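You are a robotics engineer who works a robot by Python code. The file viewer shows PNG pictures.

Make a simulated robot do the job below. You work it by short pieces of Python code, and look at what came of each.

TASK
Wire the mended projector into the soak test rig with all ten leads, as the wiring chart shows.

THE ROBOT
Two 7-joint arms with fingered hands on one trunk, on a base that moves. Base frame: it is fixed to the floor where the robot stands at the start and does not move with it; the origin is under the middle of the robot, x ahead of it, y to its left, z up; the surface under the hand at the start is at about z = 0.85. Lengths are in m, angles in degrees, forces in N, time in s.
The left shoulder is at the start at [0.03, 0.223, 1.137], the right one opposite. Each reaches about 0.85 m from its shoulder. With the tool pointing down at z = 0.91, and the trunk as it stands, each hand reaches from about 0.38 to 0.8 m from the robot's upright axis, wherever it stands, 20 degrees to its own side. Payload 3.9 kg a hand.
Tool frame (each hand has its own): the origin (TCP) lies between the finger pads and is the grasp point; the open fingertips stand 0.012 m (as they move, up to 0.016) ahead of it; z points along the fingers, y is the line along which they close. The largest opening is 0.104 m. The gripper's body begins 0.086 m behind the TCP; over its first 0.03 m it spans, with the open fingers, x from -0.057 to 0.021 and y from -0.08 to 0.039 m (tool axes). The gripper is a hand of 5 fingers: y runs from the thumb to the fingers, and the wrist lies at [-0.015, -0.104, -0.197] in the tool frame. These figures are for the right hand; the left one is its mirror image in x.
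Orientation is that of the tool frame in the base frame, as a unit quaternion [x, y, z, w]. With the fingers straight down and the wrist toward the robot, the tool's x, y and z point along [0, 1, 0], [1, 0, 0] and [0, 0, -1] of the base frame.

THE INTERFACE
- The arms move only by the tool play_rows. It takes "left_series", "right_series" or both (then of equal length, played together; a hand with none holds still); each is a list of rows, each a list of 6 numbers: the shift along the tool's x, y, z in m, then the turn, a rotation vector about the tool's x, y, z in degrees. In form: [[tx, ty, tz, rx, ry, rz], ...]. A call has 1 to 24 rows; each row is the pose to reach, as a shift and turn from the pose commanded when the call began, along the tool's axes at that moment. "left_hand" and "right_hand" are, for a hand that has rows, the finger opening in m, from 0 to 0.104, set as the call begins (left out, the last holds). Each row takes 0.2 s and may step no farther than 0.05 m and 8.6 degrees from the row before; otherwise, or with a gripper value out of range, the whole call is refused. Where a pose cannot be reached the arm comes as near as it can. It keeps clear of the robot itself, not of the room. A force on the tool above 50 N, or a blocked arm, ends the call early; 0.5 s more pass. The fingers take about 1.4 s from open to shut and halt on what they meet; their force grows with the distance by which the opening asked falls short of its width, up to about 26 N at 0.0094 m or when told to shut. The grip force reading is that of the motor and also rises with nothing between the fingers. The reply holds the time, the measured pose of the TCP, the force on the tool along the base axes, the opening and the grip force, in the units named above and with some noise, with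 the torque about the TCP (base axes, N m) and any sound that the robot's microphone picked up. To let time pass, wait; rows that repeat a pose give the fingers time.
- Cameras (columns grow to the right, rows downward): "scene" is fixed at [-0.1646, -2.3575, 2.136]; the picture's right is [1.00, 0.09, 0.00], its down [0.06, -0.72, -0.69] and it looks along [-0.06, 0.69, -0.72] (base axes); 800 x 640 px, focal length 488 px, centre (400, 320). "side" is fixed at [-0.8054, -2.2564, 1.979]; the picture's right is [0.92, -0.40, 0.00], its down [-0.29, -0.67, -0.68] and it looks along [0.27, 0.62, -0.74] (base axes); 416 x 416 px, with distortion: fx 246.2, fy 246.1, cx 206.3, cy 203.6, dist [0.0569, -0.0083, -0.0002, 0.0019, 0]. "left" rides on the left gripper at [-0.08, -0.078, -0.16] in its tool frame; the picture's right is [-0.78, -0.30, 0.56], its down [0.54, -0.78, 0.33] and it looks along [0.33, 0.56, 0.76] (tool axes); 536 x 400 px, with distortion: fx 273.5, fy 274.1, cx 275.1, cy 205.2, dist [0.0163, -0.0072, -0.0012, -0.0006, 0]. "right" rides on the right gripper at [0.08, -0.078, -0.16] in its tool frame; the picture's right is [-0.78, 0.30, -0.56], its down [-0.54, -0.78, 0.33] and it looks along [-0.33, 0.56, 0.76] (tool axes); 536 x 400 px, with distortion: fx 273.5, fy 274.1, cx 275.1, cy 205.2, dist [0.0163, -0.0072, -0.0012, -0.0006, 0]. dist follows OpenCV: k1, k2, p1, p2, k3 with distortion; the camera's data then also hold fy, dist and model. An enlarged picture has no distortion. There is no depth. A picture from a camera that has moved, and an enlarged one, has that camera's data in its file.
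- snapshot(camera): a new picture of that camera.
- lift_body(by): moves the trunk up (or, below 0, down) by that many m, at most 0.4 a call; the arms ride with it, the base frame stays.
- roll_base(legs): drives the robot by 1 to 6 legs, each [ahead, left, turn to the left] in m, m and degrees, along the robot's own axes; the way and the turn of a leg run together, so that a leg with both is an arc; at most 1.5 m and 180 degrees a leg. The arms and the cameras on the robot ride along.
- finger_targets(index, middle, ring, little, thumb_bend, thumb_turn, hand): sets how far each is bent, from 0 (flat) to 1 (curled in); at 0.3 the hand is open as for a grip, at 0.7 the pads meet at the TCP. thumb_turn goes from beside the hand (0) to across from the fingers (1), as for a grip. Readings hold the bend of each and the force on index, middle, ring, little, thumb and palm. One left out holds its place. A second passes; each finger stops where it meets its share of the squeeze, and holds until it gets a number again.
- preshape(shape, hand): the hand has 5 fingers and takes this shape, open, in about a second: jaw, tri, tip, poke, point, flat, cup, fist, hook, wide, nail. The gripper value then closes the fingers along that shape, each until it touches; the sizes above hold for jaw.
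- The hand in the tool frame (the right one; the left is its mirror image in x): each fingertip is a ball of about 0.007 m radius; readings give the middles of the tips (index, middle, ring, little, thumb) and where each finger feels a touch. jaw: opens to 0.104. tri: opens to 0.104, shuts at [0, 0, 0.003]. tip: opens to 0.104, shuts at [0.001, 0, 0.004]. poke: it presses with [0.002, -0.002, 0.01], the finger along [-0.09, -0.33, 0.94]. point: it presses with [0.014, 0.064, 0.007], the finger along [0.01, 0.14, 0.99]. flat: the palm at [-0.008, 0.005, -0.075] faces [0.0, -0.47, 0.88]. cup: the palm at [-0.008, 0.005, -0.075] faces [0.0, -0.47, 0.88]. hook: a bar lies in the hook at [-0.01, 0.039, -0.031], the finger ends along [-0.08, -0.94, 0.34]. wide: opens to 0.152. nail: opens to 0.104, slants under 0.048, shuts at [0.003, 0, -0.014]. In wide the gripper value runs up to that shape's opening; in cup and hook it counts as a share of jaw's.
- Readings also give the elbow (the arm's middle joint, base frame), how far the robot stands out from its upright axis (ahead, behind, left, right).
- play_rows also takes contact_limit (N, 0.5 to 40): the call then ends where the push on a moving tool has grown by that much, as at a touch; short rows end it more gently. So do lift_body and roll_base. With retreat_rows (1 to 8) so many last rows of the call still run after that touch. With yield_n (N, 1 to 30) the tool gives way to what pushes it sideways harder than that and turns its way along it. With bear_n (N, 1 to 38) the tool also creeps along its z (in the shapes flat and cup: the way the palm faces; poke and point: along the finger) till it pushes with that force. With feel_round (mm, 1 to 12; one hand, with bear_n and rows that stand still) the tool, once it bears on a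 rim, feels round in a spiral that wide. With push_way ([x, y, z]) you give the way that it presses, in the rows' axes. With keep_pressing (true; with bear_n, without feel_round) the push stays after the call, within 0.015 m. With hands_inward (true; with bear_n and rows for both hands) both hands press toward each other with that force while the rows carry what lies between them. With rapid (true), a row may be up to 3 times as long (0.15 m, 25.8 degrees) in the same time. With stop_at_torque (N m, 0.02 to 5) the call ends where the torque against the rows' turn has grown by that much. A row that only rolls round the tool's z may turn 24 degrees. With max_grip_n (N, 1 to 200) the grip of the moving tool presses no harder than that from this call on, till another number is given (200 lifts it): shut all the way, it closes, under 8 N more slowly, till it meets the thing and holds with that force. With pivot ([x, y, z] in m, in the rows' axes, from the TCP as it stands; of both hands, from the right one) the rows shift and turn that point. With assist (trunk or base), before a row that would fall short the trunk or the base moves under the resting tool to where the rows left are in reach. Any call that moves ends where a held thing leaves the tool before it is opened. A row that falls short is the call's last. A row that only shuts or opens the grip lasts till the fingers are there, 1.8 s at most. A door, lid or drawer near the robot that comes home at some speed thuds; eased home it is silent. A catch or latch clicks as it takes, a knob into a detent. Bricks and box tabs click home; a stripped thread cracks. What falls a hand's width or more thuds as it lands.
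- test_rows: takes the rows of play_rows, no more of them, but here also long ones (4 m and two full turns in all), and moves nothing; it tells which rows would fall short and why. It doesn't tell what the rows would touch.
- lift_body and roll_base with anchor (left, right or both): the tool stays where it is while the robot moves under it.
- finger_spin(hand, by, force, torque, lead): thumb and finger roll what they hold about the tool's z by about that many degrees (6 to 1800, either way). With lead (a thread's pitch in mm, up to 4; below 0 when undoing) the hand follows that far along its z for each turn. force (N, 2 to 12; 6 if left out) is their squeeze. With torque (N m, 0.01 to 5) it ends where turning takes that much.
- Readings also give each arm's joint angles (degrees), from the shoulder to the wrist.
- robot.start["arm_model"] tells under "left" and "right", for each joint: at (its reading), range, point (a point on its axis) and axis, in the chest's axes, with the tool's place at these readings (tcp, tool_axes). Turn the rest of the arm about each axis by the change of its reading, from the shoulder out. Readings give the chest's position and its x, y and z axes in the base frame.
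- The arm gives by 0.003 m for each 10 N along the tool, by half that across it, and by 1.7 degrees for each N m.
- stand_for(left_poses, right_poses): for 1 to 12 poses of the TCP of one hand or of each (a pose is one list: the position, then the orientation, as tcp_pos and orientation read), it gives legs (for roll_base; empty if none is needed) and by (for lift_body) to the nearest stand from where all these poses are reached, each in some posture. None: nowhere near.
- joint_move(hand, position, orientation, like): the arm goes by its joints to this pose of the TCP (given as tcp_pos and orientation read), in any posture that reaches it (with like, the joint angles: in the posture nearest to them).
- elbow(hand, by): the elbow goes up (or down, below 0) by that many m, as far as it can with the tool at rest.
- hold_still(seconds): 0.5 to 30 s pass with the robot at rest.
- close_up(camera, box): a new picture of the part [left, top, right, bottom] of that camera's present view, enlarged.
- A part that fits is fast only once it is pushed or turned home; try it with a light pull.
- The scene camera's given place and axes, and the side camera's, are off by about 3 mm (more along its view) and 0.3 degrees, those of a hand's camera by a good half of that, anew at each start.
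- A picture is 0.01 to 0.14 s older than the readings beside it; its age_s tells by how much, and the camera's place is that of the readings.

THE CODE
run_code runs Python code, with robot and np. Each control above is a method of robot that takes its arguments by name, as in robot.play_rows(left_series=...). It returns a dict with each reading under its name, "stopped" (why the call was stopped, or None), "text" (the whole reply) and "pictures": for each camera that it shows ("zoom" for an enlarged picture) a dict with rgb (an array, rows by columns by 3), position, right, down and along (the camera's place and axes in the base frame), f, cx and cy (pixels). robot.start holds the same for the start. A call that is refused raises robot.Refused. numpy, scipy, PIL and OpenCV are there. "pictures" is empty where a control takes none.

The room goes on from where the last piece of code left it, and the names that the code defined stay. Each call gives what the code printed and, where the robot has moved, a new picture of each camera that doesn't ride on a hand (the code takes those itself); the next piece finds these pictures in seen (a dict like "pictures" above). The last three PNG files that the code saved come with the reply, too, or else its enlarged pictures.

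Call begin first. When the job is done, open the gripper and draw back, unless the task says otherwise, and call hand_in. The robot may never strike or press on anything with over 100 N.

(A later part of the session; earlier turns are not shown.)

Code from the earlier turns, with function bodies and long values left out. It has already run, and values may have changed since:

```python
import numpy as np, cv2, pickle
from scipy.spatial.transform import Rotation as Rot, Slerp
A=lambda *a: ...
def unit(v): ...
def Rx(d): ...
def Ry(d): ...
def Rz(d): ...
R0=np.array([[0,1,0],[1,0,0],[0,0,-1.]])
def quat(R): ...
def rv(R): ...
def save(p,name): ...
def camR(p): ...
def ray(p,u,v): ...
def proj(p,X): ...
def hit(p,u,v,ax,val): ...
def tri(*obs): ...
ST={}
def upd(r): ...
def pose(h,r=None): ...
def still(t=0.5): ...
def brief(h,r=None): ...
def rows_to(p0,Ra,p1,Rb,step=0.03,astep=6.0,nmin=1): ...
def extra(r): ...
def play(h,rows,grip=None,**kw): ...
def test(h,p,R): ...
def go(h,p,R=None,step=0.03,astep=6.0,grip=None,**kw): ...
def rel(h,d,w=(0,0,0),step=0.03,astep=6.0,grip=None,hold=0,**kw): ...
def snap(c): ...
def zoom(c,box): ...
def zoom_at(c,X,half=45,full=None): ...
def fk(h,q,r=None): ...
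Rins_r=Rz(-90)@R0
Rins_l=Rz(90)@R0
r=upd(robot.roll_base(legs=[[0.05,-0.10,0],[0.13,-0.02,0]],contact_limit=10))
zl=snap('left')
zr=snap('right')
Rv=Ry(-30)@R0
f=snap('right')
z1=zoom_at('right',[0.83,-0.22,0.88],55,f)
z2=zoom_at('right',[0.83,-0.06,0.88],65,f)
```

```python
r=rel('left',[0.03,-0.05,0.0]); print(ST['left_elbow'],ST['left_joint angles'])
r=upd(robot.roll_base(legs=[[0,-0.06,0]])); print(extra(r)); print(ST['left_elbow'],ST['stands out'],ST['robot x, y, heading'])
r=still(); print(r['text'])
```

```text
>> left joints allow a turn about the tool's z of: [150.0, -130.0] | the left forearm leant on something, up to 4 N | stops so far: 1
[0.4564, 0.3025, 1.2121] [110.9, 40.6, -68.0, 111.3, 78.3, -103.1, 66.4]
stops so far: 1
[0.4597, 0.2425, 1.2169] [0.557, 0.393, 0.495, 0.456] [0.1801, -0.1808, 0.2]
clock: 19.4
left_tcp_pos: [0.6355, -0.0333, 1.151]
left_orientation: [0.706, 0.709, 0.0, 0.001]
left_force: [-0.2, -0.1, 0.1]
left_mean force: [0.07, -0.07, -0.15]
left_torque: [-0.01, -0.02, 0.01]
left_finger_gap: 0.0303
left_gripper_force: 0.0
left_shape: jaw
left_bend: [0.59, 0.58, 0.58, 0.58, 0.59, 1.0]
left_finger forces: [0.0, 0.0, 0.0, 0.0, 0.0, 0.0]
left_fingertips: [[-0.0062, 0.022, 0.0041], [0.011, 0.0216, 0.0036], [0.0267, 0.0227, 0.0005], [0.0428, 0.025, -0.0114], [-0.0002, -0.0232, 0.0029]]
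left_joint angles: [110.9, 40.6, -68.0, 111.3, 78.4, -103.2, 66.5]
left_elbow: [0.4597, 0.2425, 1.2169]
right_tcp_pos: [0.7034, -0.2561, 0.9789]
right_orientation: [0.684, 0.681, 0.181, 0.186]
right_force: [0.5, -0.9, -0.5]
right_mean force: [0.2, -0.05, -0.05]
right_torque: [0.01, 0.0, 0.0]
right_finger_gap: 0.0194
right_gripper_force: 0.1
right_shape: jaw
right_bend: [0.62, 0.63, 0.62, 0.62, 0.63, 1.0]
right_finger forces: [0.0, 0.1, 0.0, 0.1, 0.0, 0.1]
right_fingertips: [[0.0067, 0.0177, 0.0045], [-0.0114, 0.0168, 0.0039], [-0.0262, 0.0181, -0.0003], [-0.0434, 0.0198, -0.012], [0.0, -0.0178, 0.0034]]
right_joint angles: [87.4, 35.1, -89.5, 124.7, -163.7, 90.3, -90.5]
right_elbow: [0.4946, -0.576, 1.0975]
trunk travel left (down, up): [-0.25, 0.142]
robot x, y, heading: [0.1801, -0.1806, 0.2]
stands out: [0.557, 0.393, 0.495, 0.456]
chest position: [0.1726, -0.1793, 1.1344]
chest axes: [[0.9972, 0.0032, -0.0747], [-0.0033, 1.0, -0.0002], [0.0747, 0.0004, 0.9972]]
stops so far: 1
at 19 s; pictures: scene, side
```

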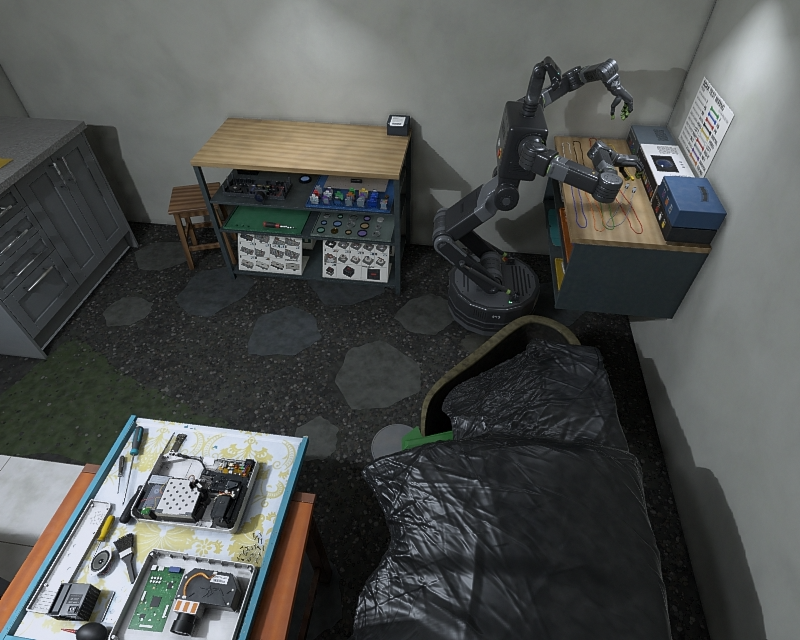

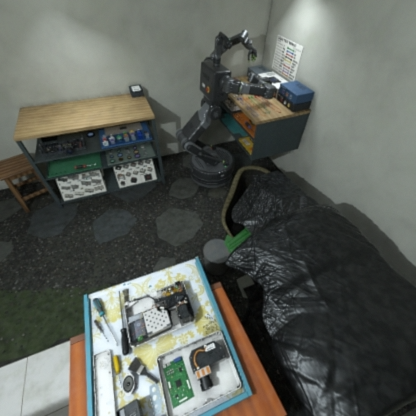

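```python
lib3 = r'''
class Halt(Exception): pass
import re
def extra(r):
    out=[]
    for l in r['text'].split('\n'):
        k=l.split(':')[0]
        if k.startswith('left_') or k.startswith('right_') or k in('clock','trunk travel left (down, up)','robot x, y, heading','stands out','chest position','chest axes','stops so far') or 'joints allow' in k: continue
        if l.strip(): out.append(l)
    return ' | '.join(out)
def play(h,rows,grip=None,ok=False,**kw):
    a={h+'_series':rows}
    if grip is not None: a[h+'_hand']=float(grip)
    r=upd(robot.play_rows(**a,**kw))
    e=extra(r)
    if e: print('  >>',e)
    if 'leant' in e or (r['stopped'] and not ok): raise Halt(e)
    return r
def go(h,p,R=None,step=0.03,astep=6.0,grip=None,**kw):
    p=A(p); Rb=pose(h)[1] if R is None else R
    for it in range(60):
        p0,Ra=pose(h)
        rows=rows_to(p0,Ra,p,Rb,step,astep)
        n=24
        if h=='left' and ST['robot x, y, heading'][1]>-0.225:
            ey=ST['left_elbow'][1]
            n=1 if ey>0.26 else (2 if ey>0.2 else 3)
        r=play(h,rows[:n],grip,**kw); grip=None
        if h=='left' and ST['left_elbow'][1]>0.305 and ST['left_elbow'][1]>ey_prev[0]+0.001:
            ey_prev[0]=ST['left_elbow'][1]; raise Halt('left elbow near wall %s'%ST['left_elbow'])
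        ey_prev[0]=ST['left_elbow'][1]
        if len(rows)<=n or r['stopped']: break
        if np.linalg.norm(pose(h)[0]-p0)<1e-3 and np.linalg.norm(rv(pose(h)[1]@Ra.T))<1: break
    p1,R1=pose(h); e=np.linalg.norm(p1-p); ea=np.linalg.norm(rv(R1@Rb.T))
    if (e>0.003 or ea>1.5) and not r['stopped']:
        print('  !! off by %.4f m %.1f deg'%(e,ea))
        if e>0.01 or ea>4: raise Halt('fell short')
    return r
ey_prev=[0.25]
# camera mount corrections (in camera axes): shift, rotation vector (deg)
CAL={'left':np.zeros(6),'right':np.zeros(6),'scene':np.zeros(6),'side':np.zeros(6)}
def fix(p,c,cal=None):
    cal=CAL[c] if cal is None else cal
    raw=p.get('raw') or {k:np.array(p[k],float) for k in('position','right','down','along')}
    R=camR(raw); q=dict(p); q['raw']=raw; q['cam']=c
    q['position']=raw['position']+R@cal[:3]
    R=R@Rot.from_rotvec(cal[3:],degrees=True).as_matrix()
    q['right'],q['down'],q['along']=R.T
    return q
def snap(c): return fix(robot.snapshot(camera=c)['pictures'][c],c)
def zoom(c,box): return fix(robot.close_up(camera=c,box=[float(b) for b in box])['pictures']['zoom'],c)
def zoom_pts(c,X,full=None,margin=3,minhalf=45):
    full=full or snap(c); uv=np.atleast_2d(proj(full,np.array(X,float))); H,W=full['rgb'].shape[:2]
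    lo=uv.min(0)-margin; hi=uv.max(0)+margin; u,v=(lo+hi)/2
    hw=max((hi[0]-lo[0])/2,(hi[1]-lo[1])/2*W/H,minhalf); hw=min(hw,W/2); hh=hw*H/W
    u=np.clip(u,hw,W-hw); v=np.clip(v,hh,H-hh)
    return zoom(c,[u-hw,v-hh,u+hw,v+hh])
def warp(p,o,ex,ey,w,h,res):
    # picture of plane patch centred at o; columns along ex, rows along ey
    nx,ny=int(round(w/res)),int(round(h/res))
    gx,gy=np.meshgrid((np.arange(nx)-(nx-1)/2)*res,(np.arange(ny)-(ny-1)/2)*res)
    X=A(o)+gx[...,None]*A(ex)+gy[...,None]*A(ey)
    X=X.reshape(-1,3)
    uv=proj(p,X).reshape(ny,nx,2).astype(np.float32)
    front=(((X-p['position'])@A(p['along']))>0.01).reshape(ny,nx)
    H,W=p['rgb'].shape[:2]
    m=(uv[...,0]>=0)&(uv[...,0]<=W-1)&(uv[...,1]>=0)&(uv[...,1]<=H-1)&front
    im=cv2.remap(np.ascontiguousarray(p['rgb']).astype(np.uint8),uv[...,0],uv[...,1],cv2.INTER_CUBIC)
    im[~m]=0
    return im,m
def tiles(c,n=3,full=None):
    full=full or snap(c); H,W=full['rgb'].shape[:2]; out=[]
    for i in range(n):
        for j in range(n):
            out.append(zoom(c,[max(0,j*W/n-6),max(0,i*H/n-4.5),min(W,(j+1)*W/n+6),min(H,(i+1)*H/n+4.5)]))
    return [full]+out
def mosaic(ps,o,ex,ey,w,h,res):
    im=None
    for p in ps:
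        a,m=warp(p,o,ex,ey,w,h,res)
        m=cv2.erode(m.astype(np.uint8),np.ones((3,3)))>0
        if im is None: im=a
        else: im[m]=a[m]
    return im
'''
open('lib3.py','w').write(lib3); exec(lib3)
go('right',[0.68,-0.15,0.99],Rv)
T1=tiles('right',4)
ex=unit([-0.044,-1,0]); ez=A(0,0,-1)
im=mosaic(T1,[0.8315,-0.076,0.89],ex,ez,0.44,0.11,0.0003); save(im,'pan.png'); save(T1[0],'r.png')
```

```text
at 21 s; pictures: scene, side, pan.png, r.png
```

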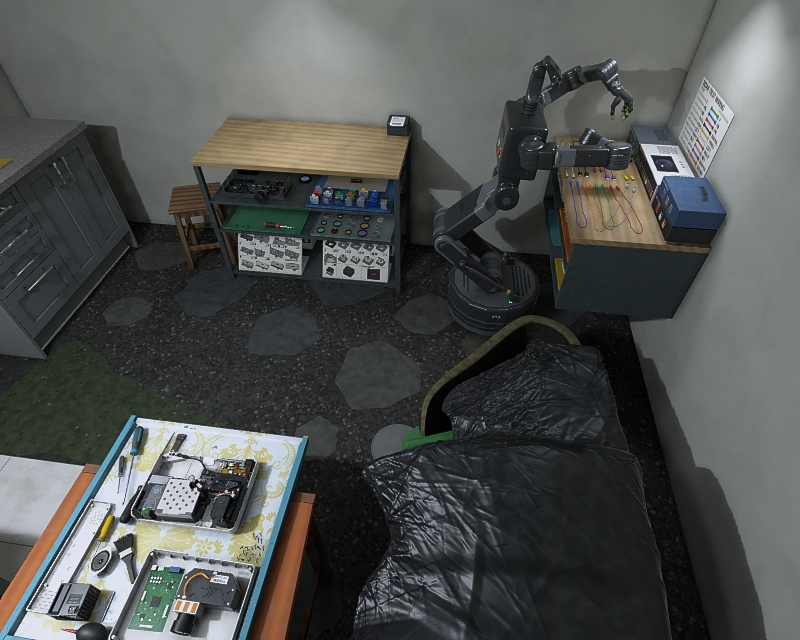

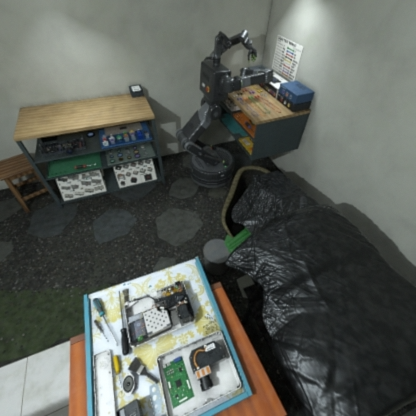

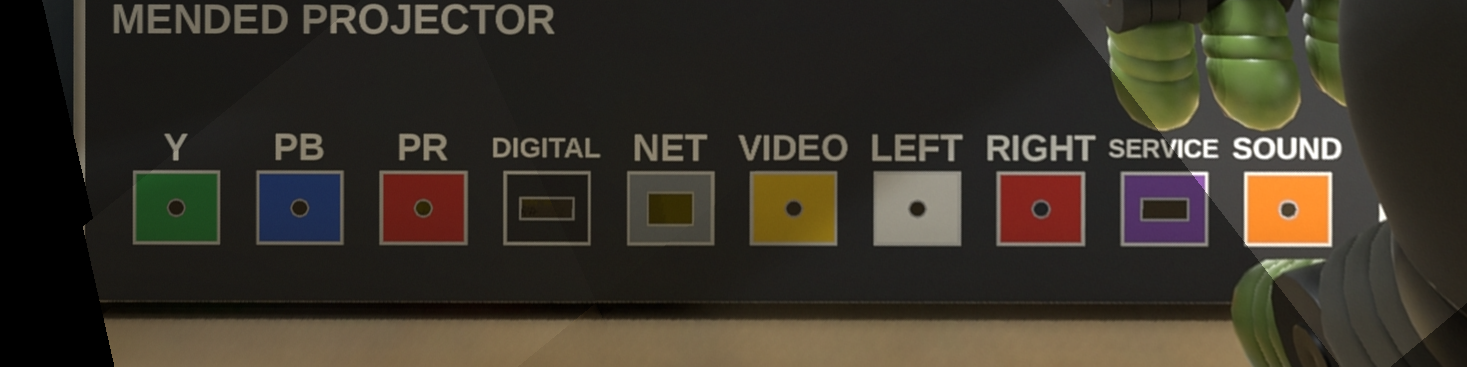

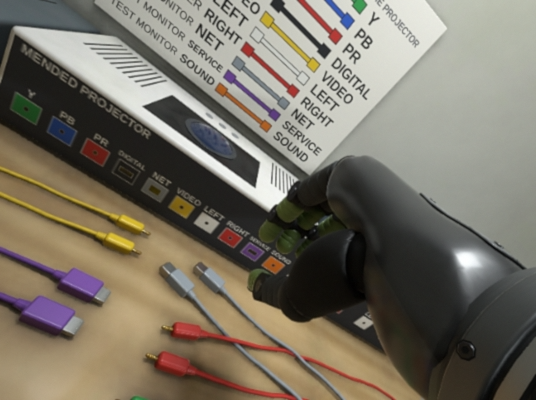

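```python
def arm_clear(h):
    P,T=fk(h,ST[h+'_joint angles']); pts=[]
    for a,b in [(P[1],P[3]),(P[3],P[5]),(P[5],P[6])]:
        pts+=[a+(b-a)*t for t in np.linspace(0,1,8)]
    pts=np.array(pts); out={}
    for n,lo,hi in [('stack',(0.80,-0.57,0.8),(1.05,-0.28,1.02)),('proj',(0.82,-0.28,0.8),(1.05,0.4,0.96)),('table',(0.42,-0.57,0.3),(1.05,0.42,0.85)),('lwall',(-1,0.415,0),(2,1,3)),('fwall',(1.02,-2,0),(2,2,3))]:
        d=np.linalg.norm(np.maximum(np.maximum(A(lo)-pts,pts-A(hi)),0),axis=1).min(); out[n]=round(float(d),3)
    return out
print(arm_clear('right'),arm_clear('left'))
go('right',[0.66,-0.30,1.02],Rv); print(arm_clear('right'))
go('right',[0.66,-0.50,1.02],Rv); print(arm_clear('right'),ST['right_joint angles'])
T2=tiles('right',3); save(T2[0],'r.png')
Rvl=Ry(-25)@R0
go('left',[0.68,0.05,1.10],Rvl); print(arm_clear('left'),ST['left_elbow'])
go('left',[0.72,0.18,1.03],Rvl); print(arm_clear('left'),ST['left_elbow'])
T3=tiles('left',3); save(T3[0],'l.png')
```

```text
{'stack': 0.293, 'proj': 0.309, 'table': 0.239, 'lwall': 0.58, 'fwall': 0.481} {'stack': 0.455, 'proj': 0.431, 'table': 0.336, 'lwall': 0.169, 'fwall': 0.459}
{'stack': 0.297, 'proj': 0.342, 'table': 0.27, 'lwall': 0.728, 'fwall': 0.5}
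{'stack': 0.298, 'proj': 0.413, 'table': 0.269, 'lwall': 0.816, 'fwall': 0.501} [121.5, 86.2, -115.3, 134.8, -148.2, 52.5, -109.1]
Traceback (most recent call last):
  File "code10", line 15, in <module>
    go('left',[0.68,0.05,1.10],Rvl); print(arm_clear('left'),ST['left_elbow'])
    ~~^^^^^^^^^^^^^^^^^^^^^^^^^^^^^
Halt: left elbow near wall [0.3966, 0.3112, 1.1582]
at 28 s; pictures: scene, side, r.png
```

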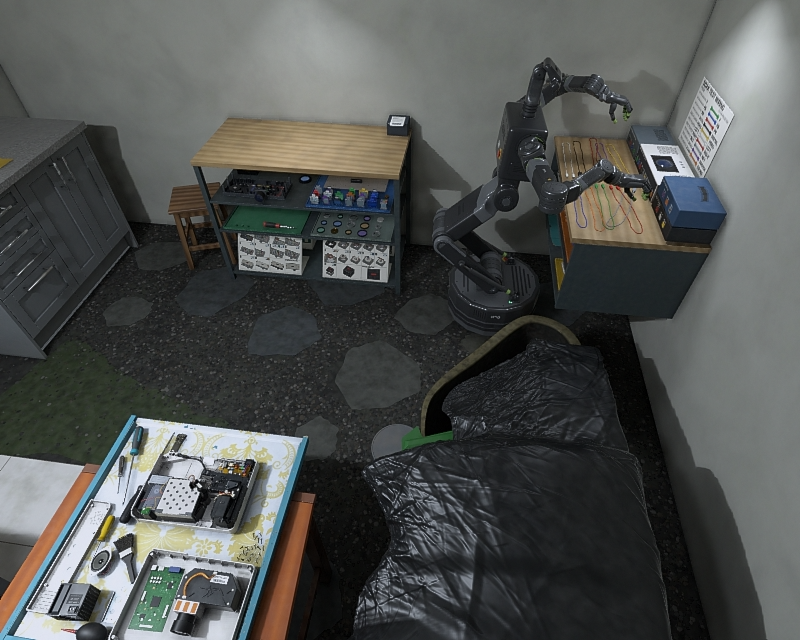

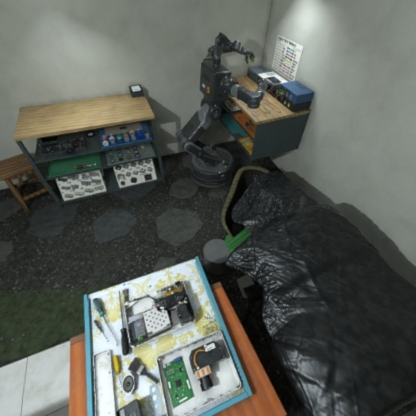

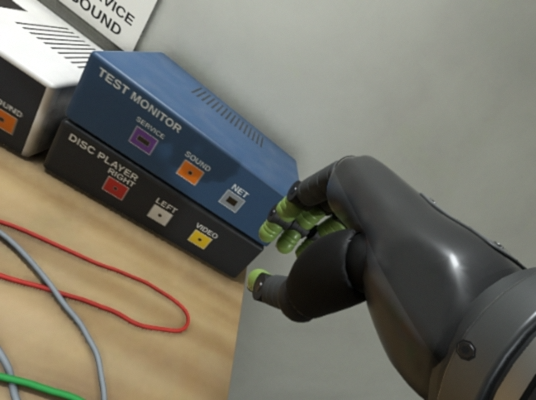

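```python
r=upd(robot.roll_base(legs=[[0.02,-0.055,0]],contact_limit=10)); print(extra(r),ST['robot x, y, heading'],ST['left_elbow'])
go('left',[0.70,0.05,1.08],Rvl); print(arm_clear('left'),ST['left_elbow'])
go('left',[0.72,0.18,1.03],Rvl); print(arm_clear('left'),ST['left_elbow'],ST['left_joint angles'])
T3=tiles('left',3); save(T3[0],'l.png')
for n,a,b in [('mSERVICE',(208,190),(143,140)),('mSOUND',(243,215),(190,172)),('mNET',(273,235),(231,201)),('dRIGHT',(194,209),(114,187)),('dLEFT',(223,228),(159,214)),('dVIDEO',(251,247),(200,239))]:
    print(n,tri((zr,*a),(T2[0],*b)))
```

```text
[0.201, -0.2335, 0.0] [0.4169, 0.2579, 1.1628]
{'stack': 0.45, 'proj': 0.342, 'table': 0.297, 'lwall': 0.116, 'fwall': 0.451} [0.3476, 0.295, 1.136]
Traceback (most recent call last):
  File "code11", line 4, in <module>
    go('left',[0.72,0.18,1.03],Rvl); print(arm_clear('left'),ST['left_elbow'],ST['left_joint angles'])
    ~~^^^^^^^^^^^^^^^^^^^^^^^^^^^^^
Halt: left elbow near wall [0.2639, 0.3172, 1.1366]
at 34 s; pictures: scene, side
```

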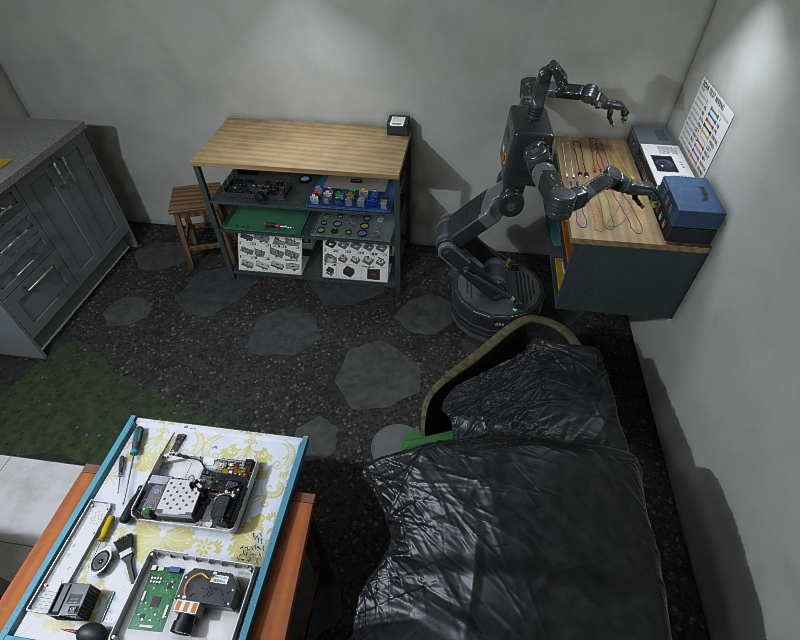

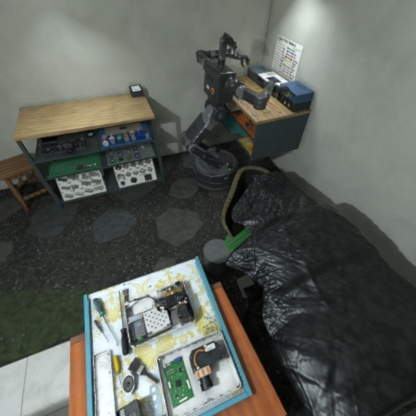

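```python
lib3=lib3.replace("ST['left_elbow'][1]>0.305","ST['left_elbow'][1]>0.322"); open('lib3.py','w').write(lib3); exec(lib3)
r=upd(robot.elbow(hand='left',by=-0.08)); print(extra(r),ST['left_elbow'],ST['left_joint angles'],arm_clear('left')); brief('left')
T3=tiles('left',3); save(T3[0],'l.png')
for n,a,b in [('mSERVICE',(208,190),(143,140)),('mSOUND',(243,215),(190,172)),('mNET',(273,235),(231,201)),('dRIGHT',(194,209),(114,187)),('dLEFT',(223,228),(159,214)),('dVIDEO',(251,247),(200,239))]:
    print(n,tri((zr,*a),(T2[0],*b)))
```

```text
[0.2777, 0.3066, 1.0632] [24.2, 75.4, -5.4, 114.7, 54.4, -53.7, 31.2] {'stack': 0.535, 'proj': 0.293, 'table': 0.253, 'lwall': 0.107, 'fwall': 0.432}
left p [0.7192 0.1818 1.0292] rot [ -0.1 -25.2  -0.3] F [-0.1, -0.8, 0.1] T [-0.01, 0.03, 0.02] gap 0.0303 gf 0.0 ff [0.0, 0.1, 0.1, 0.0, 0.1, 0.0] stop None
mSERVICE (array([ 0.8183, -0.3686,  0.9583]), [1.39, 1.39])
mSOUND (array([ 0.8133, -0.4303,  0.9603]), [0.1, 0.1])
mNET (array([ 0.8145, -0.4906,  0.9571]), [0.02, 0.02])
dRIGHT (array([ 0.8146, -0.3709,  0.8865]), [1.73, 1.73])
dLEFT (array([ 0.8141, -0.43  ,  0.8846]), [0.94, 0.94])
dVIDEO (array([ 0.8112, -0.4915,  0.8844]), [0.93, 0.93])
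at 36 s; pictures: scene, side, l.png
```

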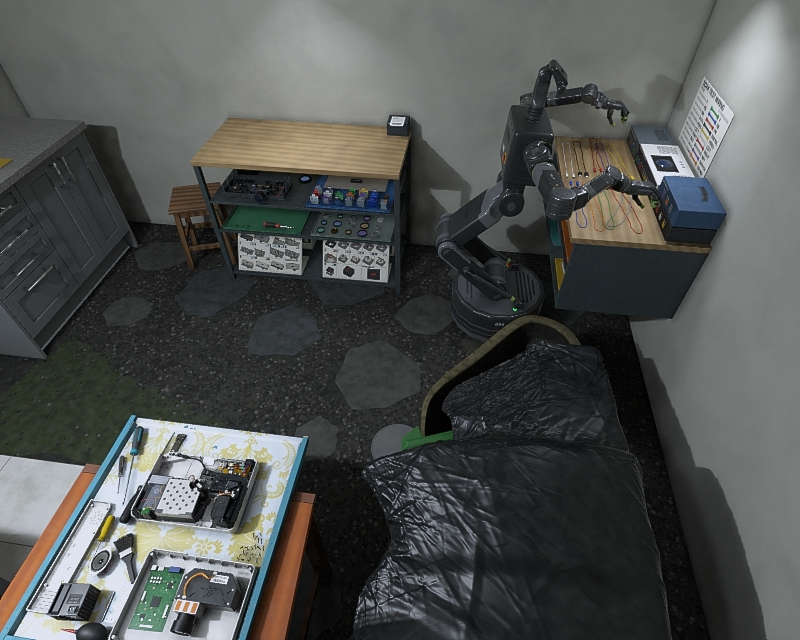

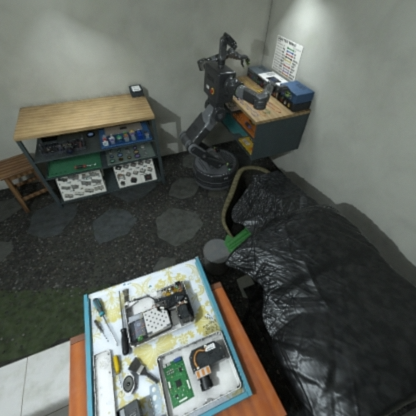

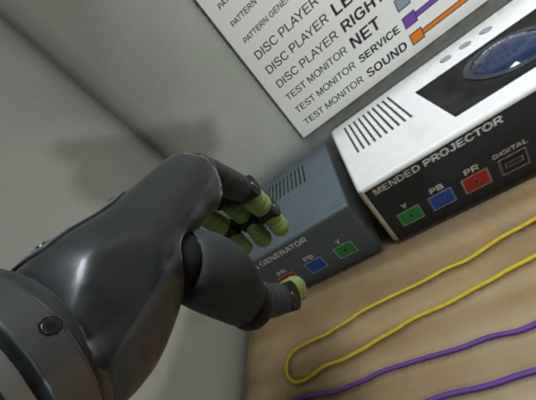

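```python
print(hit(T3[0],344,249,2,0.882),hit(T3[0],316,264,2,0.882),hit(T3[0],411,214,2,0.882))
lib4=r'''
def plate_tmpl(res,W=0.0262,H=0.0222,lw=0.0009):
    n=int(0.034/res)//2*2+1; m=int(0.028/res)//2*2+1
    x=np.abs((np.arange(n)-(n-1)/2)*res)[None,:]; y=np.abs((np.arange(m)-(m-1)/2)*res)[:,None]
    d=np.maximum(x-W/2,y-H/2)
    t=((d<=0)&(d>-lw))*1.0; o=((d>0)&(d<1.6*lw))*1.0
    return (t/t.sum()-o/o.sum()).astype(np.float32),t,o
def subpix(c):
    j,i=np.unravel_index(np.argmax(c),c.shape); di=dj=0
    if 0<i<c.shape[1]-1: di=0.5*(c[j,i-1]-c[j,i+1])/(c[j,i-1]-2*c[j,i]+c[j,i+1])
    if 0<j<c.shape[0]-1: dj=0.5*(c[j-1,i]-c[j+1,i])/(c[j-1,i]-2*c[j,i]+c[j+1,i])
    return i,j,di,dj
def find_plate(p,X,ex,search=0.005,res=0.00015):
    T,t,o=plate_tmpl(res); k=int(search/res)
    im,m=warp(p,X,ex,(0,0,-1),(T.shape[1]+2*k)*res,(T.shape[0]+2*k)*res,res)
    g=cv2.GaussianBlur(im.min(2).astype(np.float32),(0,0),1.0)
    c=cv2.matchTemplate(g,T,cv2.TM_CCORR); i,j,di,dj=subpix(c)
    sub=g[j:j+T.shape[0],i:i+T.shape[1]]; mm=m[j:j+T.shape[0],i:i+T.shape[1]]
    H,W=T.shape; sc=[]
    for sl in [np.s_[:H//4,W//8:W//2],np.s_[:H//4,W//2:-W//8],np.s_[-H//4:,W//8:W//2],np.s_[-H//4:,W//2:-W//8],np.s_[H//6:H//2,:W//4],np.s_[H//2:-H//6,:W//4],np.s_[H//6:H//2,-W//4:],np.s_[H//2:-H//6,-W//4:]]:
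        a=(sub[sl]*t[sl]).sum()/t[sl].sum(); b=(sub[sl]*o[sl]).sum()/o[sl].sum(); sc.append((a-b)/(a+b+10))
    Y=A(X)+A(ex)*(i+di-k)*res+A(0,0,-1)*(j+dj-k)*res
    good=min(sc)>0.12 and mm.all() and 0<i<2*k and 0<j<2*k
    return Y,good,min(sc),im
def panel_ex(n):
    a=np.radians(YAW[n[0]]); return A(np.sin(a),-np.cos(a),0)
def panel_in(n):
    a=np.radians(YAW[n[0]]); return A(np.cos(a),np.sin(a),0)
def observe(c,names,search=0.005,store=True):
    f=snap(c); H,W=f['rgb'].shape[:2]; out={}
    for n in names:
        X=SK[n]; ex=panel_ex(n); d=X-f['position']
        if d@A(f['along'])<0.05 or unit(d)@panel_in(n)<0.25: continue
        u,v=proj(f,X)
        if not(12<u<W-12 and 12<v<H-12): continue
        cs=[X+ex*a*(0.018+search)+A(0,0,b*(0.015+search)) for a in(-1,1) for b in(-1,1)]
        z=zoom_pts(c,cs,f)
        Y,good,sc,im=find_plate(z,X,ex,search)
        if good:
            uv=proj(z,Y); out[n]=Y
            if store: OBS.append((c,VID[0],n,{k:v for k,v in z.items() if k!='rgb'},uv))
    VID[0]+=1
    return out
'''
open('lib4.py','w').write(lib4); exec(lib4)
YAW={'p':-2.5,'g':0.0,'m':-1.5,'d':-1.5}; OBS=[]; VID=[0]
PN=['Y','PB','PR','DIGITAL','NET','VIDEO','LEFT','RIGHT','SERVICE','SOUND']
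SK={'p'+n:A(0.8315,-0.076,0.8825)+panel_ex('p')*(-0.167+0.03705*i) for i,n in enumerate(PN)}
SK.update(mSERVICE=A(0.816,-0.370,0.958),mSOUND=A(0.814,-0.430,0.958),mNET=A(0.813,-0.490,0.958),dRIGHT=A(0.815,-0.370,0.884),dLEFT=A(0.814,-0.430,0.884),dVIDEO=A(0.812,-0.490,0.884))
a=mosaic(T3,[0.885,0.24,0.885],[0,-1,0],[0,0,-1],0.26,0.1,0.0003); save(a,'a.png')
b=mosaic(T2,[0.814,-0.43,0.92],panel_ex('m'),[0,0,-1],0.30,0.2,0.0003); save(b,'b.png')
print(observe('right',SK,0.008)); print(observe('left',SK,0.008))
```

```text
[0.8446 0.1815 0.882 ] [0.8461 0.2261 0.882 ] [0.8403 0.0895 0.882 ]
{'mSERVICE': array([ 0.816 , -0.3716,  0.9576]), 'mSOUND': array([ 0.814 , -0.4316,  0.9571]), 'mNET': array([ 0.8129, -0.492 ,  0.956 ]), 'dRIGHT': array([ 0.8149, -0.3719,  0.8821]), 'dLEFT': array([ 0.814 , -0.4315,  0.8805]), 'dVIDEO': array([ 0.812 , -0.4919,  0.8798])}
{'pY': array([0.8388, 0.0908, 0.8815]), 'pPB': array([0.8372, 0.0536, 0.8815]), 'pPR': array([0.8355, 0.0164, 0.8813]), 'pDIGITAL': array([ 0.8339, -0.0209,  0.8813])}
at 36 s; pictures: a.png, b.png
```

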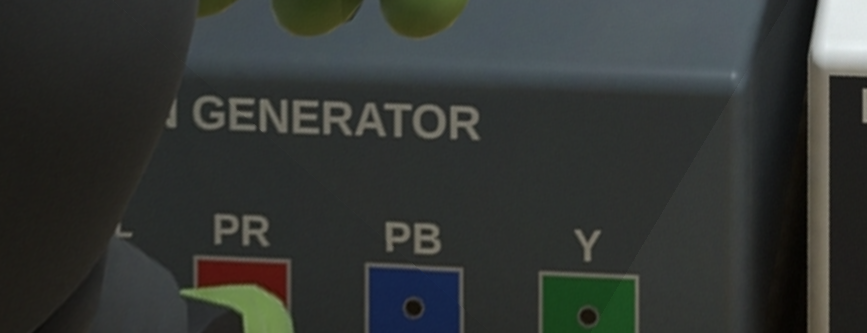

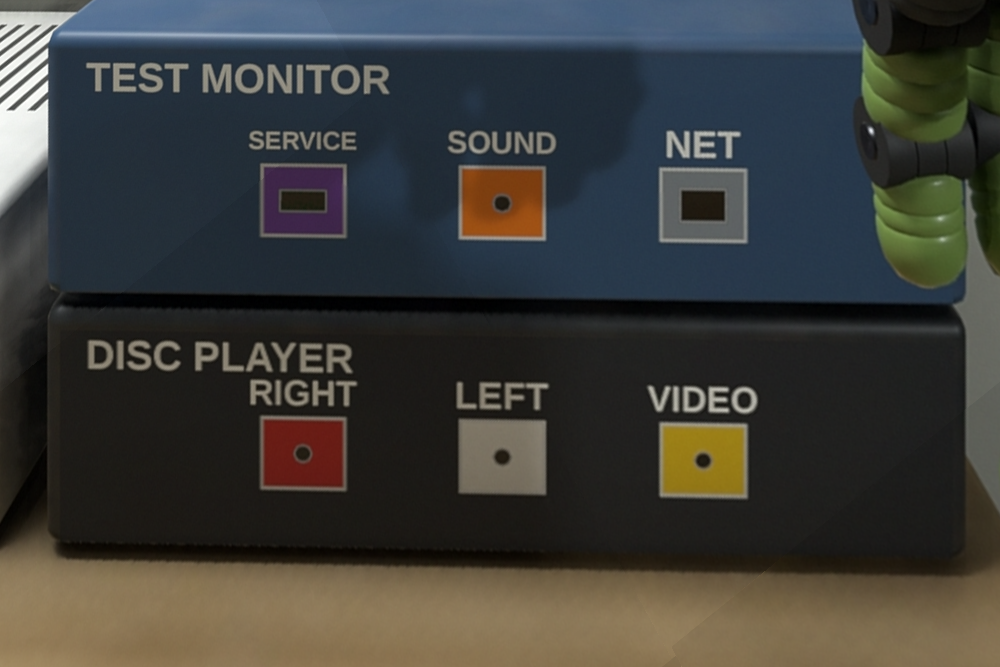

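```python
SK.update(gY=A(0.8446,0.1815,0.882),gPB=A(0.8461,0.2261,0.882),gPR=A(0.8476,0.2707,0.882),gDIGITAL=A(0.849,0.3153,0.882)); YAW['g']=-2.0
print(observe('left',[n for n in SK if n[0]=='g'],0.008))
views=[([0.74,0.24,1.0],Rz(20)@Ry(-25)@R0),([0.72,0.22,1.0],Rz(40)@Ry(-30)@R0),([0.72,0.10,0.98],Rz(45)@Ry(-20)@R0),([0.72,0.04,0.97],Rz(0)@Ry(-40)@R0),([0.72,0.0,0.99],Rz(-25)@Ry(-20)@R0),([0.72,-0.05,0.97],Rz(10)@Rx(-25)@Ry(-25)@R0),([0.72,0.05,1.0],Rz(0)@Rx(20)@Ry(-25)@R0)]
for p,R in views:
    t=test('left',p,R).split('\n')[0]
    if 'every row' not in t: print('skip',p,t); continue
    go('left',p,R); still()
    o=observe('left',SK,0.007); print(p,list(o),ST['left_elbow'],min(arm_clear('left').values()))
```

```text
{'gY': array([0.8446, 0.1811, 0.8798]), 'gPB': array([0.8461, 0.2275, 0.8802])}
[0.74, 0.24, 1.0] ['gY', 'gPB', 'gPR', 'gDIGITAL'] [0.3021, 0.2928, 1.0273] 0.123
[0.72, 0.22, 1.0] ['gY', 'gPB', 'gPR', 'gDIGITAL'] [0.3377, 0.2636, 0.9935] 0.152
[0.72, 0.1, 0.98] ['pY', 'pPB', 'pPR', 'gY', 'gPB', 'gPR', 'gDIGITAL'] [0.4252, 0.1806, 0.9601] 0.11
[0.72, 0.04, 0.97] ['pPB', 'pPR', 'pDIGITAL', 'pNET', 'pVIDEO', 'pLEFT', 'gPR'] [0.3066, 0.2636, 0.9734] 0.151
[0.72, 0.0, 0.99] ['pPR', 'pDIGITAL', 'pNET', 'pVIDEO', 'pLEFT', 'pRIGHT', 'pSERVICE', 'pSOUND', 'dRIGHT', 'gY', 'gPB'] [0.3621, 0.2729, 1.0353] 0.142
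[0.72, -0.05, 0.97] ['pNET', 'pVIDEO', 'pLEFT', 'pRIGHT', 'pSERVICE', 'pSOUND'] [0.3799, 0.2133, 0.9474] 0.105
[0.72, 0.05, 1.0] ['pY', 'pPB', 'pPR', 'pDIGITAL', 'pNET', 'pVIDEO', 'pLEFT'] [0.3873, 0.2552, 1.0269] 0.16
at 52 s; pictures: scene, side, 211_zoom.png, 212_zoom.png, 213_zoom.png
```

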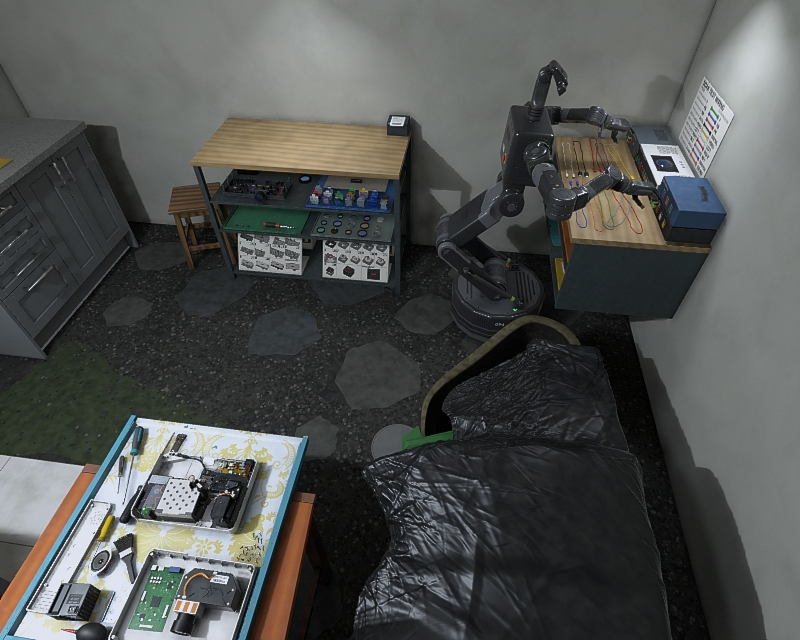

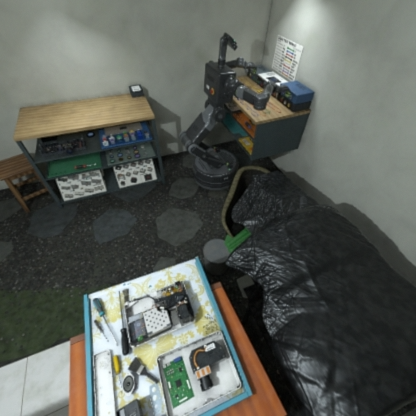

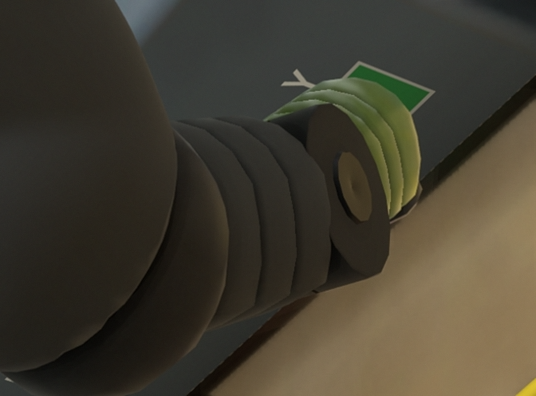

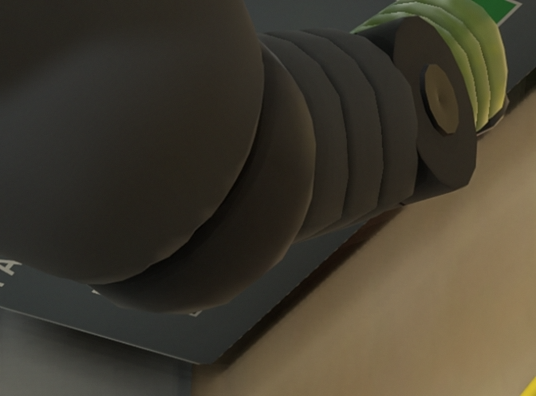

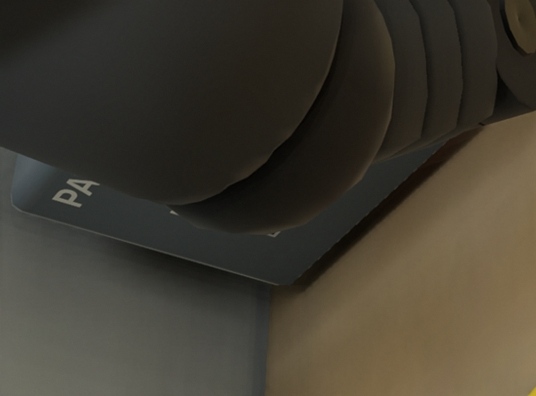

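```python
import inspect
lib5=r'''
def arm_clear(h):
    P,T=fk(h,ST[h+'_joint angles']); pts=[]
    for a,b in [(P[1],P[3]),(P[3],P[5]),(P[5],P[6])]:
        pts+=[a+(b-a)*t for t in np.linspace(0,1,8)]
    pts=np.array(pts); out={}
    for n,lo,hi in [('stack',(0.81,-0.57,0.8),(1.05,-0.29,1.01)),('proj',(0.82,-0.28,0.8),(1.05,0.4,0.955)),('table',(0.42,-0.57,0.3),(1.05,0.42,0.85)),('lwall',(-1,0.415,0),(2,1,3)),('fwall',(1.02,-2,0),(2,2,3))]:
        d=np.linalg.norm(np.maximum(np.maximum(A(lo)-pts,pts-A(hi)),0),axis=1).min(); out[n]=round(float(d),3)
    return out
def go(h,p,R=None,step=0.03,astep=6.0,grip=None,**kw):
    p=A(p); Rb=pose(h)[1] if R is None else R
    for it in range(80):
        p0,Ra=pose(h); c0=arm_clear(h)
        rows=rows_to(p0,Ra,p,Rb,step,astep)
        cm=min(v for k,v in c0.items() if not(k=='lwall' and ST['robot x, y, heading'][1]<-0.228 and ST['left_elbow'][1]>fk('left',ST['left_joint angles'])[0][5][1]+0.05))
        n=int(np.clip((cm-0.085)/max(step,0.01)/1.2,1,24))
        r=play(h,rows[:n],grip,**kw); grip=None
        c1=arm_clear(h)
        for k in c1:
            if c1[k]<(0.092 if k=='lwall' else 0.105) and c1[k]<c0[k]-0.001: raise Halt('%s arm near %s %s'%(h,k,c1))
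        if len(rows)<=n or r['stopped']: break
        if np.linalg.norm(pose(h)[0]-p0)<1e-3 and np.linalg.norm(rv(pose(h)[1]@Ra.T))<1: break
    p1,R1=pose(h); e=np.linalg.norm(p1-p); ea=np.linalg.norm(rv(R1@Rb.T))
    if (e>0.003 or ea>1.5) and not r['stopped']:
        print('  !! off by %.4f m %.1f deg'%(e,ea))
        if e>0.01 or ea>4: raise Halt('fell short')
    return r
def blank():
    pass
'''
open('lib5.py','w').write(lib5); exec(lib5)
go('left',[0.68,0.20,1.10],Ry(-10)@R0); print(ST['left_elbow'],arm_clear('left'))
views=[([0.70,-0.48,1.02],Rz(-20)@Ry(-30)@R0),([0.70,-0.42,1.0],Rz(-45)@Ry(-25)@R0),([0.70,-0.32,0.99],Rz(-45)@Ry(-20)@R0),([0.72,-0.33,1.0],Rz(0)@Ry(-35)@R0),([0.72,-0.22,0.97],Rz(-20)@Ry(-35)@R0),([0.72,-0.12,0.97],Rz(-40)@Ry(-15)@R0),([0.72,-0.10,0.98],Rz(25)@Ry(-20)@R0),([0.72,-0.15,1.0],Rx(-20)@Ry(-25)@R0),([0.72,-0.12,1.0],Rx(25)@Ry(-25)@R0)]
for p,R in views:
    t=test('right',p,R).split('\n')[0]
    if 'every row' not in t: print('skip',p,t); continue
    go('right',p,R); still()
    o=observe('right',SK,0.007); print(p,list(o),ST['right_elbow'],min(arm_clear('right').values()))
save(snap('right'),'r.png')
```

```text
[0.3092, 0.3064, 1.1043] {'stack': 0.601, 'proj': 0.372, 'table': 0.278, 'lwall': 0.107, 'fwall': 0.438}
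[0.7, -0.48, 1.02] ['mSERVICE', 'mSOUND', 'mNET', 'dRIGHT', 'dLEFT', 'dVIDEO'] [0.425, -0.7123, 1.1994] 0.266
  !! off by 0.0039 m 0.2 deg
[0.7, -0.42, 1.0] ['mSERVICE', 'dRIGHT', 'dLEFT'] [0.5109, -0.5866, 1.2474] 0.235
  !! off by 0.0038 m 0.3 deg
[0.7, -0.32, 0.99] ['pSOUND', 'mSERVICE', 'dRIGHT', 'dLEFT'] [0.5253, -0.4899, 1.2769] 0.236
[0.72, -0.33, 1.0] ['pRIGHT', 'pSERVICE', 'pSOUND', 'dRIGHT', 'dVIDEO'] [0.4939, -0.581, 1.2913] 0.237
[0.72, -0.22, 0.97] ['pVIDEO', 'pLEFT', 'pRIGHT', 'pSERVICE', 'pSOUND'] [0.5439, -0.4279, 1.2262] 0.204
  !! off by 0.0031 m 0.1 deg
[0.72, -0.12, 0.97] ['pDIGITAL', 'pNET', 'pVIDEO', 'pLEFT', 'pRIGHT', 'pSERVICE', 'pSOUND'] [0.532, -0.3308, 1.1593] 0.245
[0.72, -0.1, 0.98] ['pY', 'pPB', 'pPR', 'pDIGITAL', 'pNET', 'pVIDEO', 'pSOUND', 'gY', 'gPB', 'gPR'] [0.5546, -0.4873, 1.1707] 0.247
[0.72, -0.15, 1.0] ['pPB', 'pPR', 'pDIGITAL', 'pNET', 'pVIDEO', 'pLEFT', 'pRIGHT', 'pSERVICE', 'pSOUND', 'dRIGHT', 'dLEFT'] [0.5534, -0.4182, 1.1891] 0.259
[0.72, -0.12, 1.0] ['pY', 'pPB', 'pPR', 'pDIGITAL', 'pNET', 'pVIDEO', 'pLEFT'] [0.5586, -0.4947, 1.1344] 0.243
at 79 s; pictures: scene, side, r.png
```

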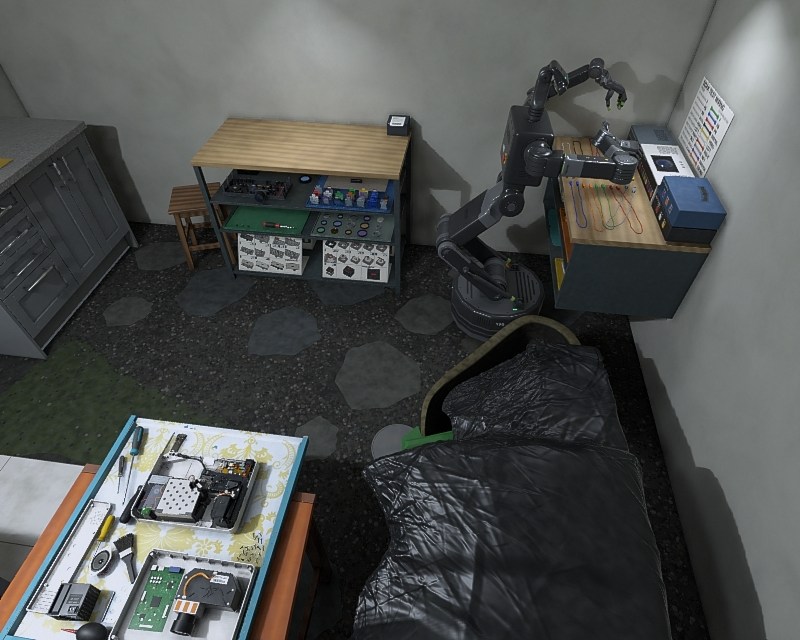

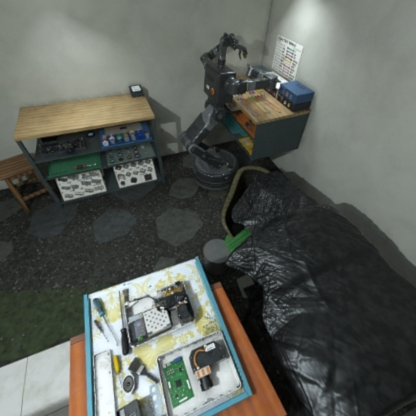

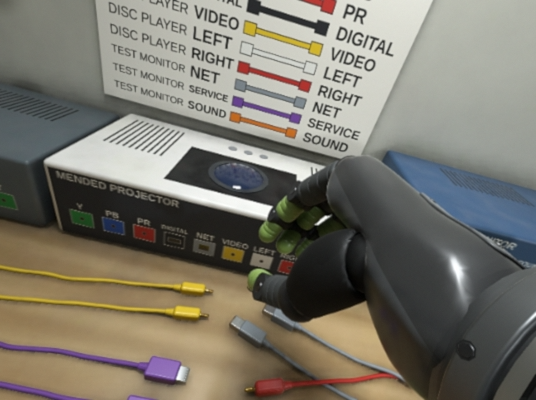

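```python
from scipy.optimize import least_squares
names=list(SK)
def resid(x,detail=False):
    cal={'left':x[:6]*[1e-3,1e-3,1e-3,1,1,1],'right':x[6:12]*[1e-3,1e-3,1e-3,1,1,1]}; P=x[12:].reshape(-1,3)*1e-3
    out=[]
    for c,vid,n,p,uv in OBS:
        q=fix(p,c,cal[c]); X=P[names.index(n)]
        d=(X-q['position'])@A(q['along'])
        out.append((proj(q,X)-uv)*d/q['f']*1000)
    out=np.array(out)
    if detail: return out
    return np.r_[out.ravel()/0.2,x[:12]/np.tile([2,2,2,.2,.2,.2],2)]
x0=np.r_[np.zeros(12),np.array([SK[n] for n in names]).ravel()*1000]
sol=least_squares(resid,x0,loss='soft_l1',max_nfev=25)
print(sol.x[:12]); E=resid(sol.x,True)
print('rms',np.sqrt((E**2).mean()),'median',np.median(np.abs(E)))
for v in sorted(set(o[1] for o in OBS)):
    e=np.array([E[i] for i,o in enumerate(OBS) if o[1]==v]); print(v,[o[0] for o in OBS if o[1]==v][0],len(e),np.round(np.median(e,0),2),np.round(np.abs(e).max(0),2))
P=sol.x[12:].reshape(-1,3)
for n,p in zip(names,P): print(n,np.round(p,2))
J=sol.jac; print(np.sqrt(np.diag(np.linalg.inv(J.T@J)))[:18])
```

```text
[ 0.7063  2.1876  0.906   0.4658  0.0078  0.1723 -1.2498 -0.0357 -1.3543 -0.129   0.0337  0.1962]
rms 0.6963846742621347 median 0.2718780016638147
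0 right 6 [ 0.09 -0.56] [0.29 2.06]
1 left 4 [-0.19 -0.36] [0.28 0.51]
2 left 2 [ 0.16 -0.08] [0.19 0.11]
3 left 4 [-0.11 -0.31] [0.19 0.65]
4 left 4 [-0.24  0.07] [0.34 0.32]
5 left 7 [0.09 0.88] [0.66 1.13]
6 left 7 [ 0.35 -0.2 ] [0.5  0.34]
7 left 11 [ 0.27 -0.19] [0.96 0.5 ]
8 left 6 [-0.08  0.09] [0.36 0.17]
9 left 7 [-0.52  0.9 ] [0.72 1.44]
10 right 6 [0.1  1.84] [0.79 2.87]
11 right 3 [-0.07 -0.59] [0.96 1.  ]
12 right 4 [-0.46  0.79] [1.16 1.33]
13 right 5 [-0.03  1.45] [0.73 1.61]
14 right 5 [ 0.24 -0.31] [0.47 0.38]
15 right 7 [-0.01 -0.06] [0.16 0.24]
16 right 10 [0.32 0.28] [0.53 0.44]
17 right 11 [-0.26 -1.91] [0.41 2.39]
18 right 7 [-0.14  0.05] [0.44 0.14]
pY [837.38  90.7  883.17]
pPB [835.58  53.75 883.08]
pPR [833.77  16.94 882.93]
pDIGITAL [831.99 -20.19 882.83]
pNET [830.32 -57.11 882.81]
pVIDEO [828.27 -93.69 882.94]
pLEFT [ 826.6  -130.74  882.7 ]
pRIGHT [ 824.04 -167.03  883.36]
pSERVICE [ 822.27 -203.91  883.19]
pSOUND [ 820.76 -241.03  882.78]
mSERVICE [ 814.36 -370.61  958.78]
mSOUND [ 814.04 -430.49  956.75]
mNET [ 811.24 -491.04  956.33]
dRIGHT [ 815.06 -369.93  882.53]
dLEFT [ 810.91 -430.46  882.18]
dVIDEO [ 810.66 -489.66  881.84]
gY [841.04 179.28 883.81]
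gPB [843.3  224.89 884.  ]
gPR [845.23 270.32 884.38]
gDIGITAL [847.64 315.43 884.96]
[0.5448 0.5293 0.2432 0.0839 0.0857 0.0403 0.4544 0.3802 0.2134 0.0536 0.0643 0.0326 0.5558 0.3617 0.5736 0.4372 0.2468 0.4256]
at 79 s; pictures: none, as the robot has not moved
```

```python
CAL['left']=sol.x[:6]*[1e-3,1e-3,1e-3,1,1,1]; CAL['right']=sol.x[6:12]*[1e-3,1e-3,1e-3,1,1,1]
for n,p in zip(names,P): SK[n]=p*1e-3
YAW.update(p=-2.85,g=-2.8,m=-2.0,d=-2.0)
def chk(h,ns,tag=''):
    o=observe(h,ns,0.005,store=False)
    print(tag,pose(h)[0],ST['chest position'],{n:np.round((o[n]-SK[n])[1:]*1000,2).tolist() for n in o})
ns=['pPB','pNET']
for i in range(3):
    still(1.0); chk('right',ns,'still')
p0,Ra=pose('right')
for d in [(0,0,0.04),(0,0,-0.04),(0,0.04,0),(0,-0.04,0),(-0.04,0,0),(0.03,0,0)]:
    go('right',p0+A(d),Ra); go('right',p0,Ra); chk('right',ns,str(d)); still(1.5); chk('right',ns,'   later')
save(snap('right'),'r.png')
```

```text
still [ 0.7205 -0.1195  0.9997] [0.1927, -0.2304, 1.1367] {'pPB': [0.04, 0.19], 'pNET': [0.02, 0.06]}
still [ 0.7205 -0.1195  0.9997] [0.1927, -0.2305, 1.1367] {'pPB': [0.05, 0.14], 'pNET': [0.01, 0.11]}
still [ 0.7205 -0.1195  0.9997] [0.1927, -0.2305, 1.1367] {'pPB': [0.07, 0.1], 'pNET': [0.02, 0.07]}
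(0, 0, 0.04) [ 0.723  -0.1197  0.9985] [0.1927, -0.2305, 1.1367] {'pPB': [-0.6, 2.33], 'pNET': [0.29, 2.14]}
   later [ 0.7228 -0.1196  0.9984] [0.1928, -0.2305, 1.1367] {'pPB': [-0.14, 1.77], 'pNET': [0.47, 1.61]}
(0, 0, -0.04) [ 0.7213 -0.1195  0.9997] [0.1928, -0.2305, 1.1367] {'pPB': [2.63, -1.28], 'pNET': [2.25, -1.48]}
   later [ 0.7212 -0.1194  0.9996] [0.1927, -0.2305, 1.1367] {'pPB': [2.52, -1.3], 'pNET': [2.1, -1.52]}
(0, 0.04, 0) [ 0.7205 -0.1184  0.998 ] [0.1917, -0.2309, 1.1392] {'pPB': [1.48, -1.71], 'pNET': [1.03, -1.79]}
   later [ 0.7207 -0.1188  0.9981] [0.1917, -0.2307, 1.1392] {'pPB': [1.14, -1.44], 'pNET': [0.68, -1.61]}
(0, -0.04, 0) [ 0.7203 -0.1201  1.0004] [0.1917, -0.2305, 1.1392] {'pPB': [-0.33, 1.02], 'pNET': [-0.47, 0.62]}
   later [ 0.7204 -0.1202  1.0003] [0.1917, -0.2308, 1.1392] {'pPB': [0.46, 0.57], 'pNET': [0.31, 0.23]}
(-0.04, 0, 0) [ 0.7193 -0.1179  1.0005] [0.1917, -0.2307, 1.1392] {'pPB': [0.45, -0.35], 'pNET': [0.51, -0.41]}
   later [ 0.7193 -0.118   1.0004] [0.1917, -0.2307, 1.1392] {'pPB': [0.24, -0.3], 'pNET': [0.45, -0.5]}
(0.03, 0, 0) [ 0.7215 -0.1192  0.9995] [0.1916, -0.2307, 1.1392] {'pPB': [0.87, -0.53], 'pNET': [0.57, -0.74]}
   later [ 0.7216 -0.1193  0.9995] [0.1917, -0.2307, 1.1392] {'pPB': [0.93, -0.37], 'pNET': [0.52, -0.64]}
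at 103 s; pictures: scene, side, r.png
```

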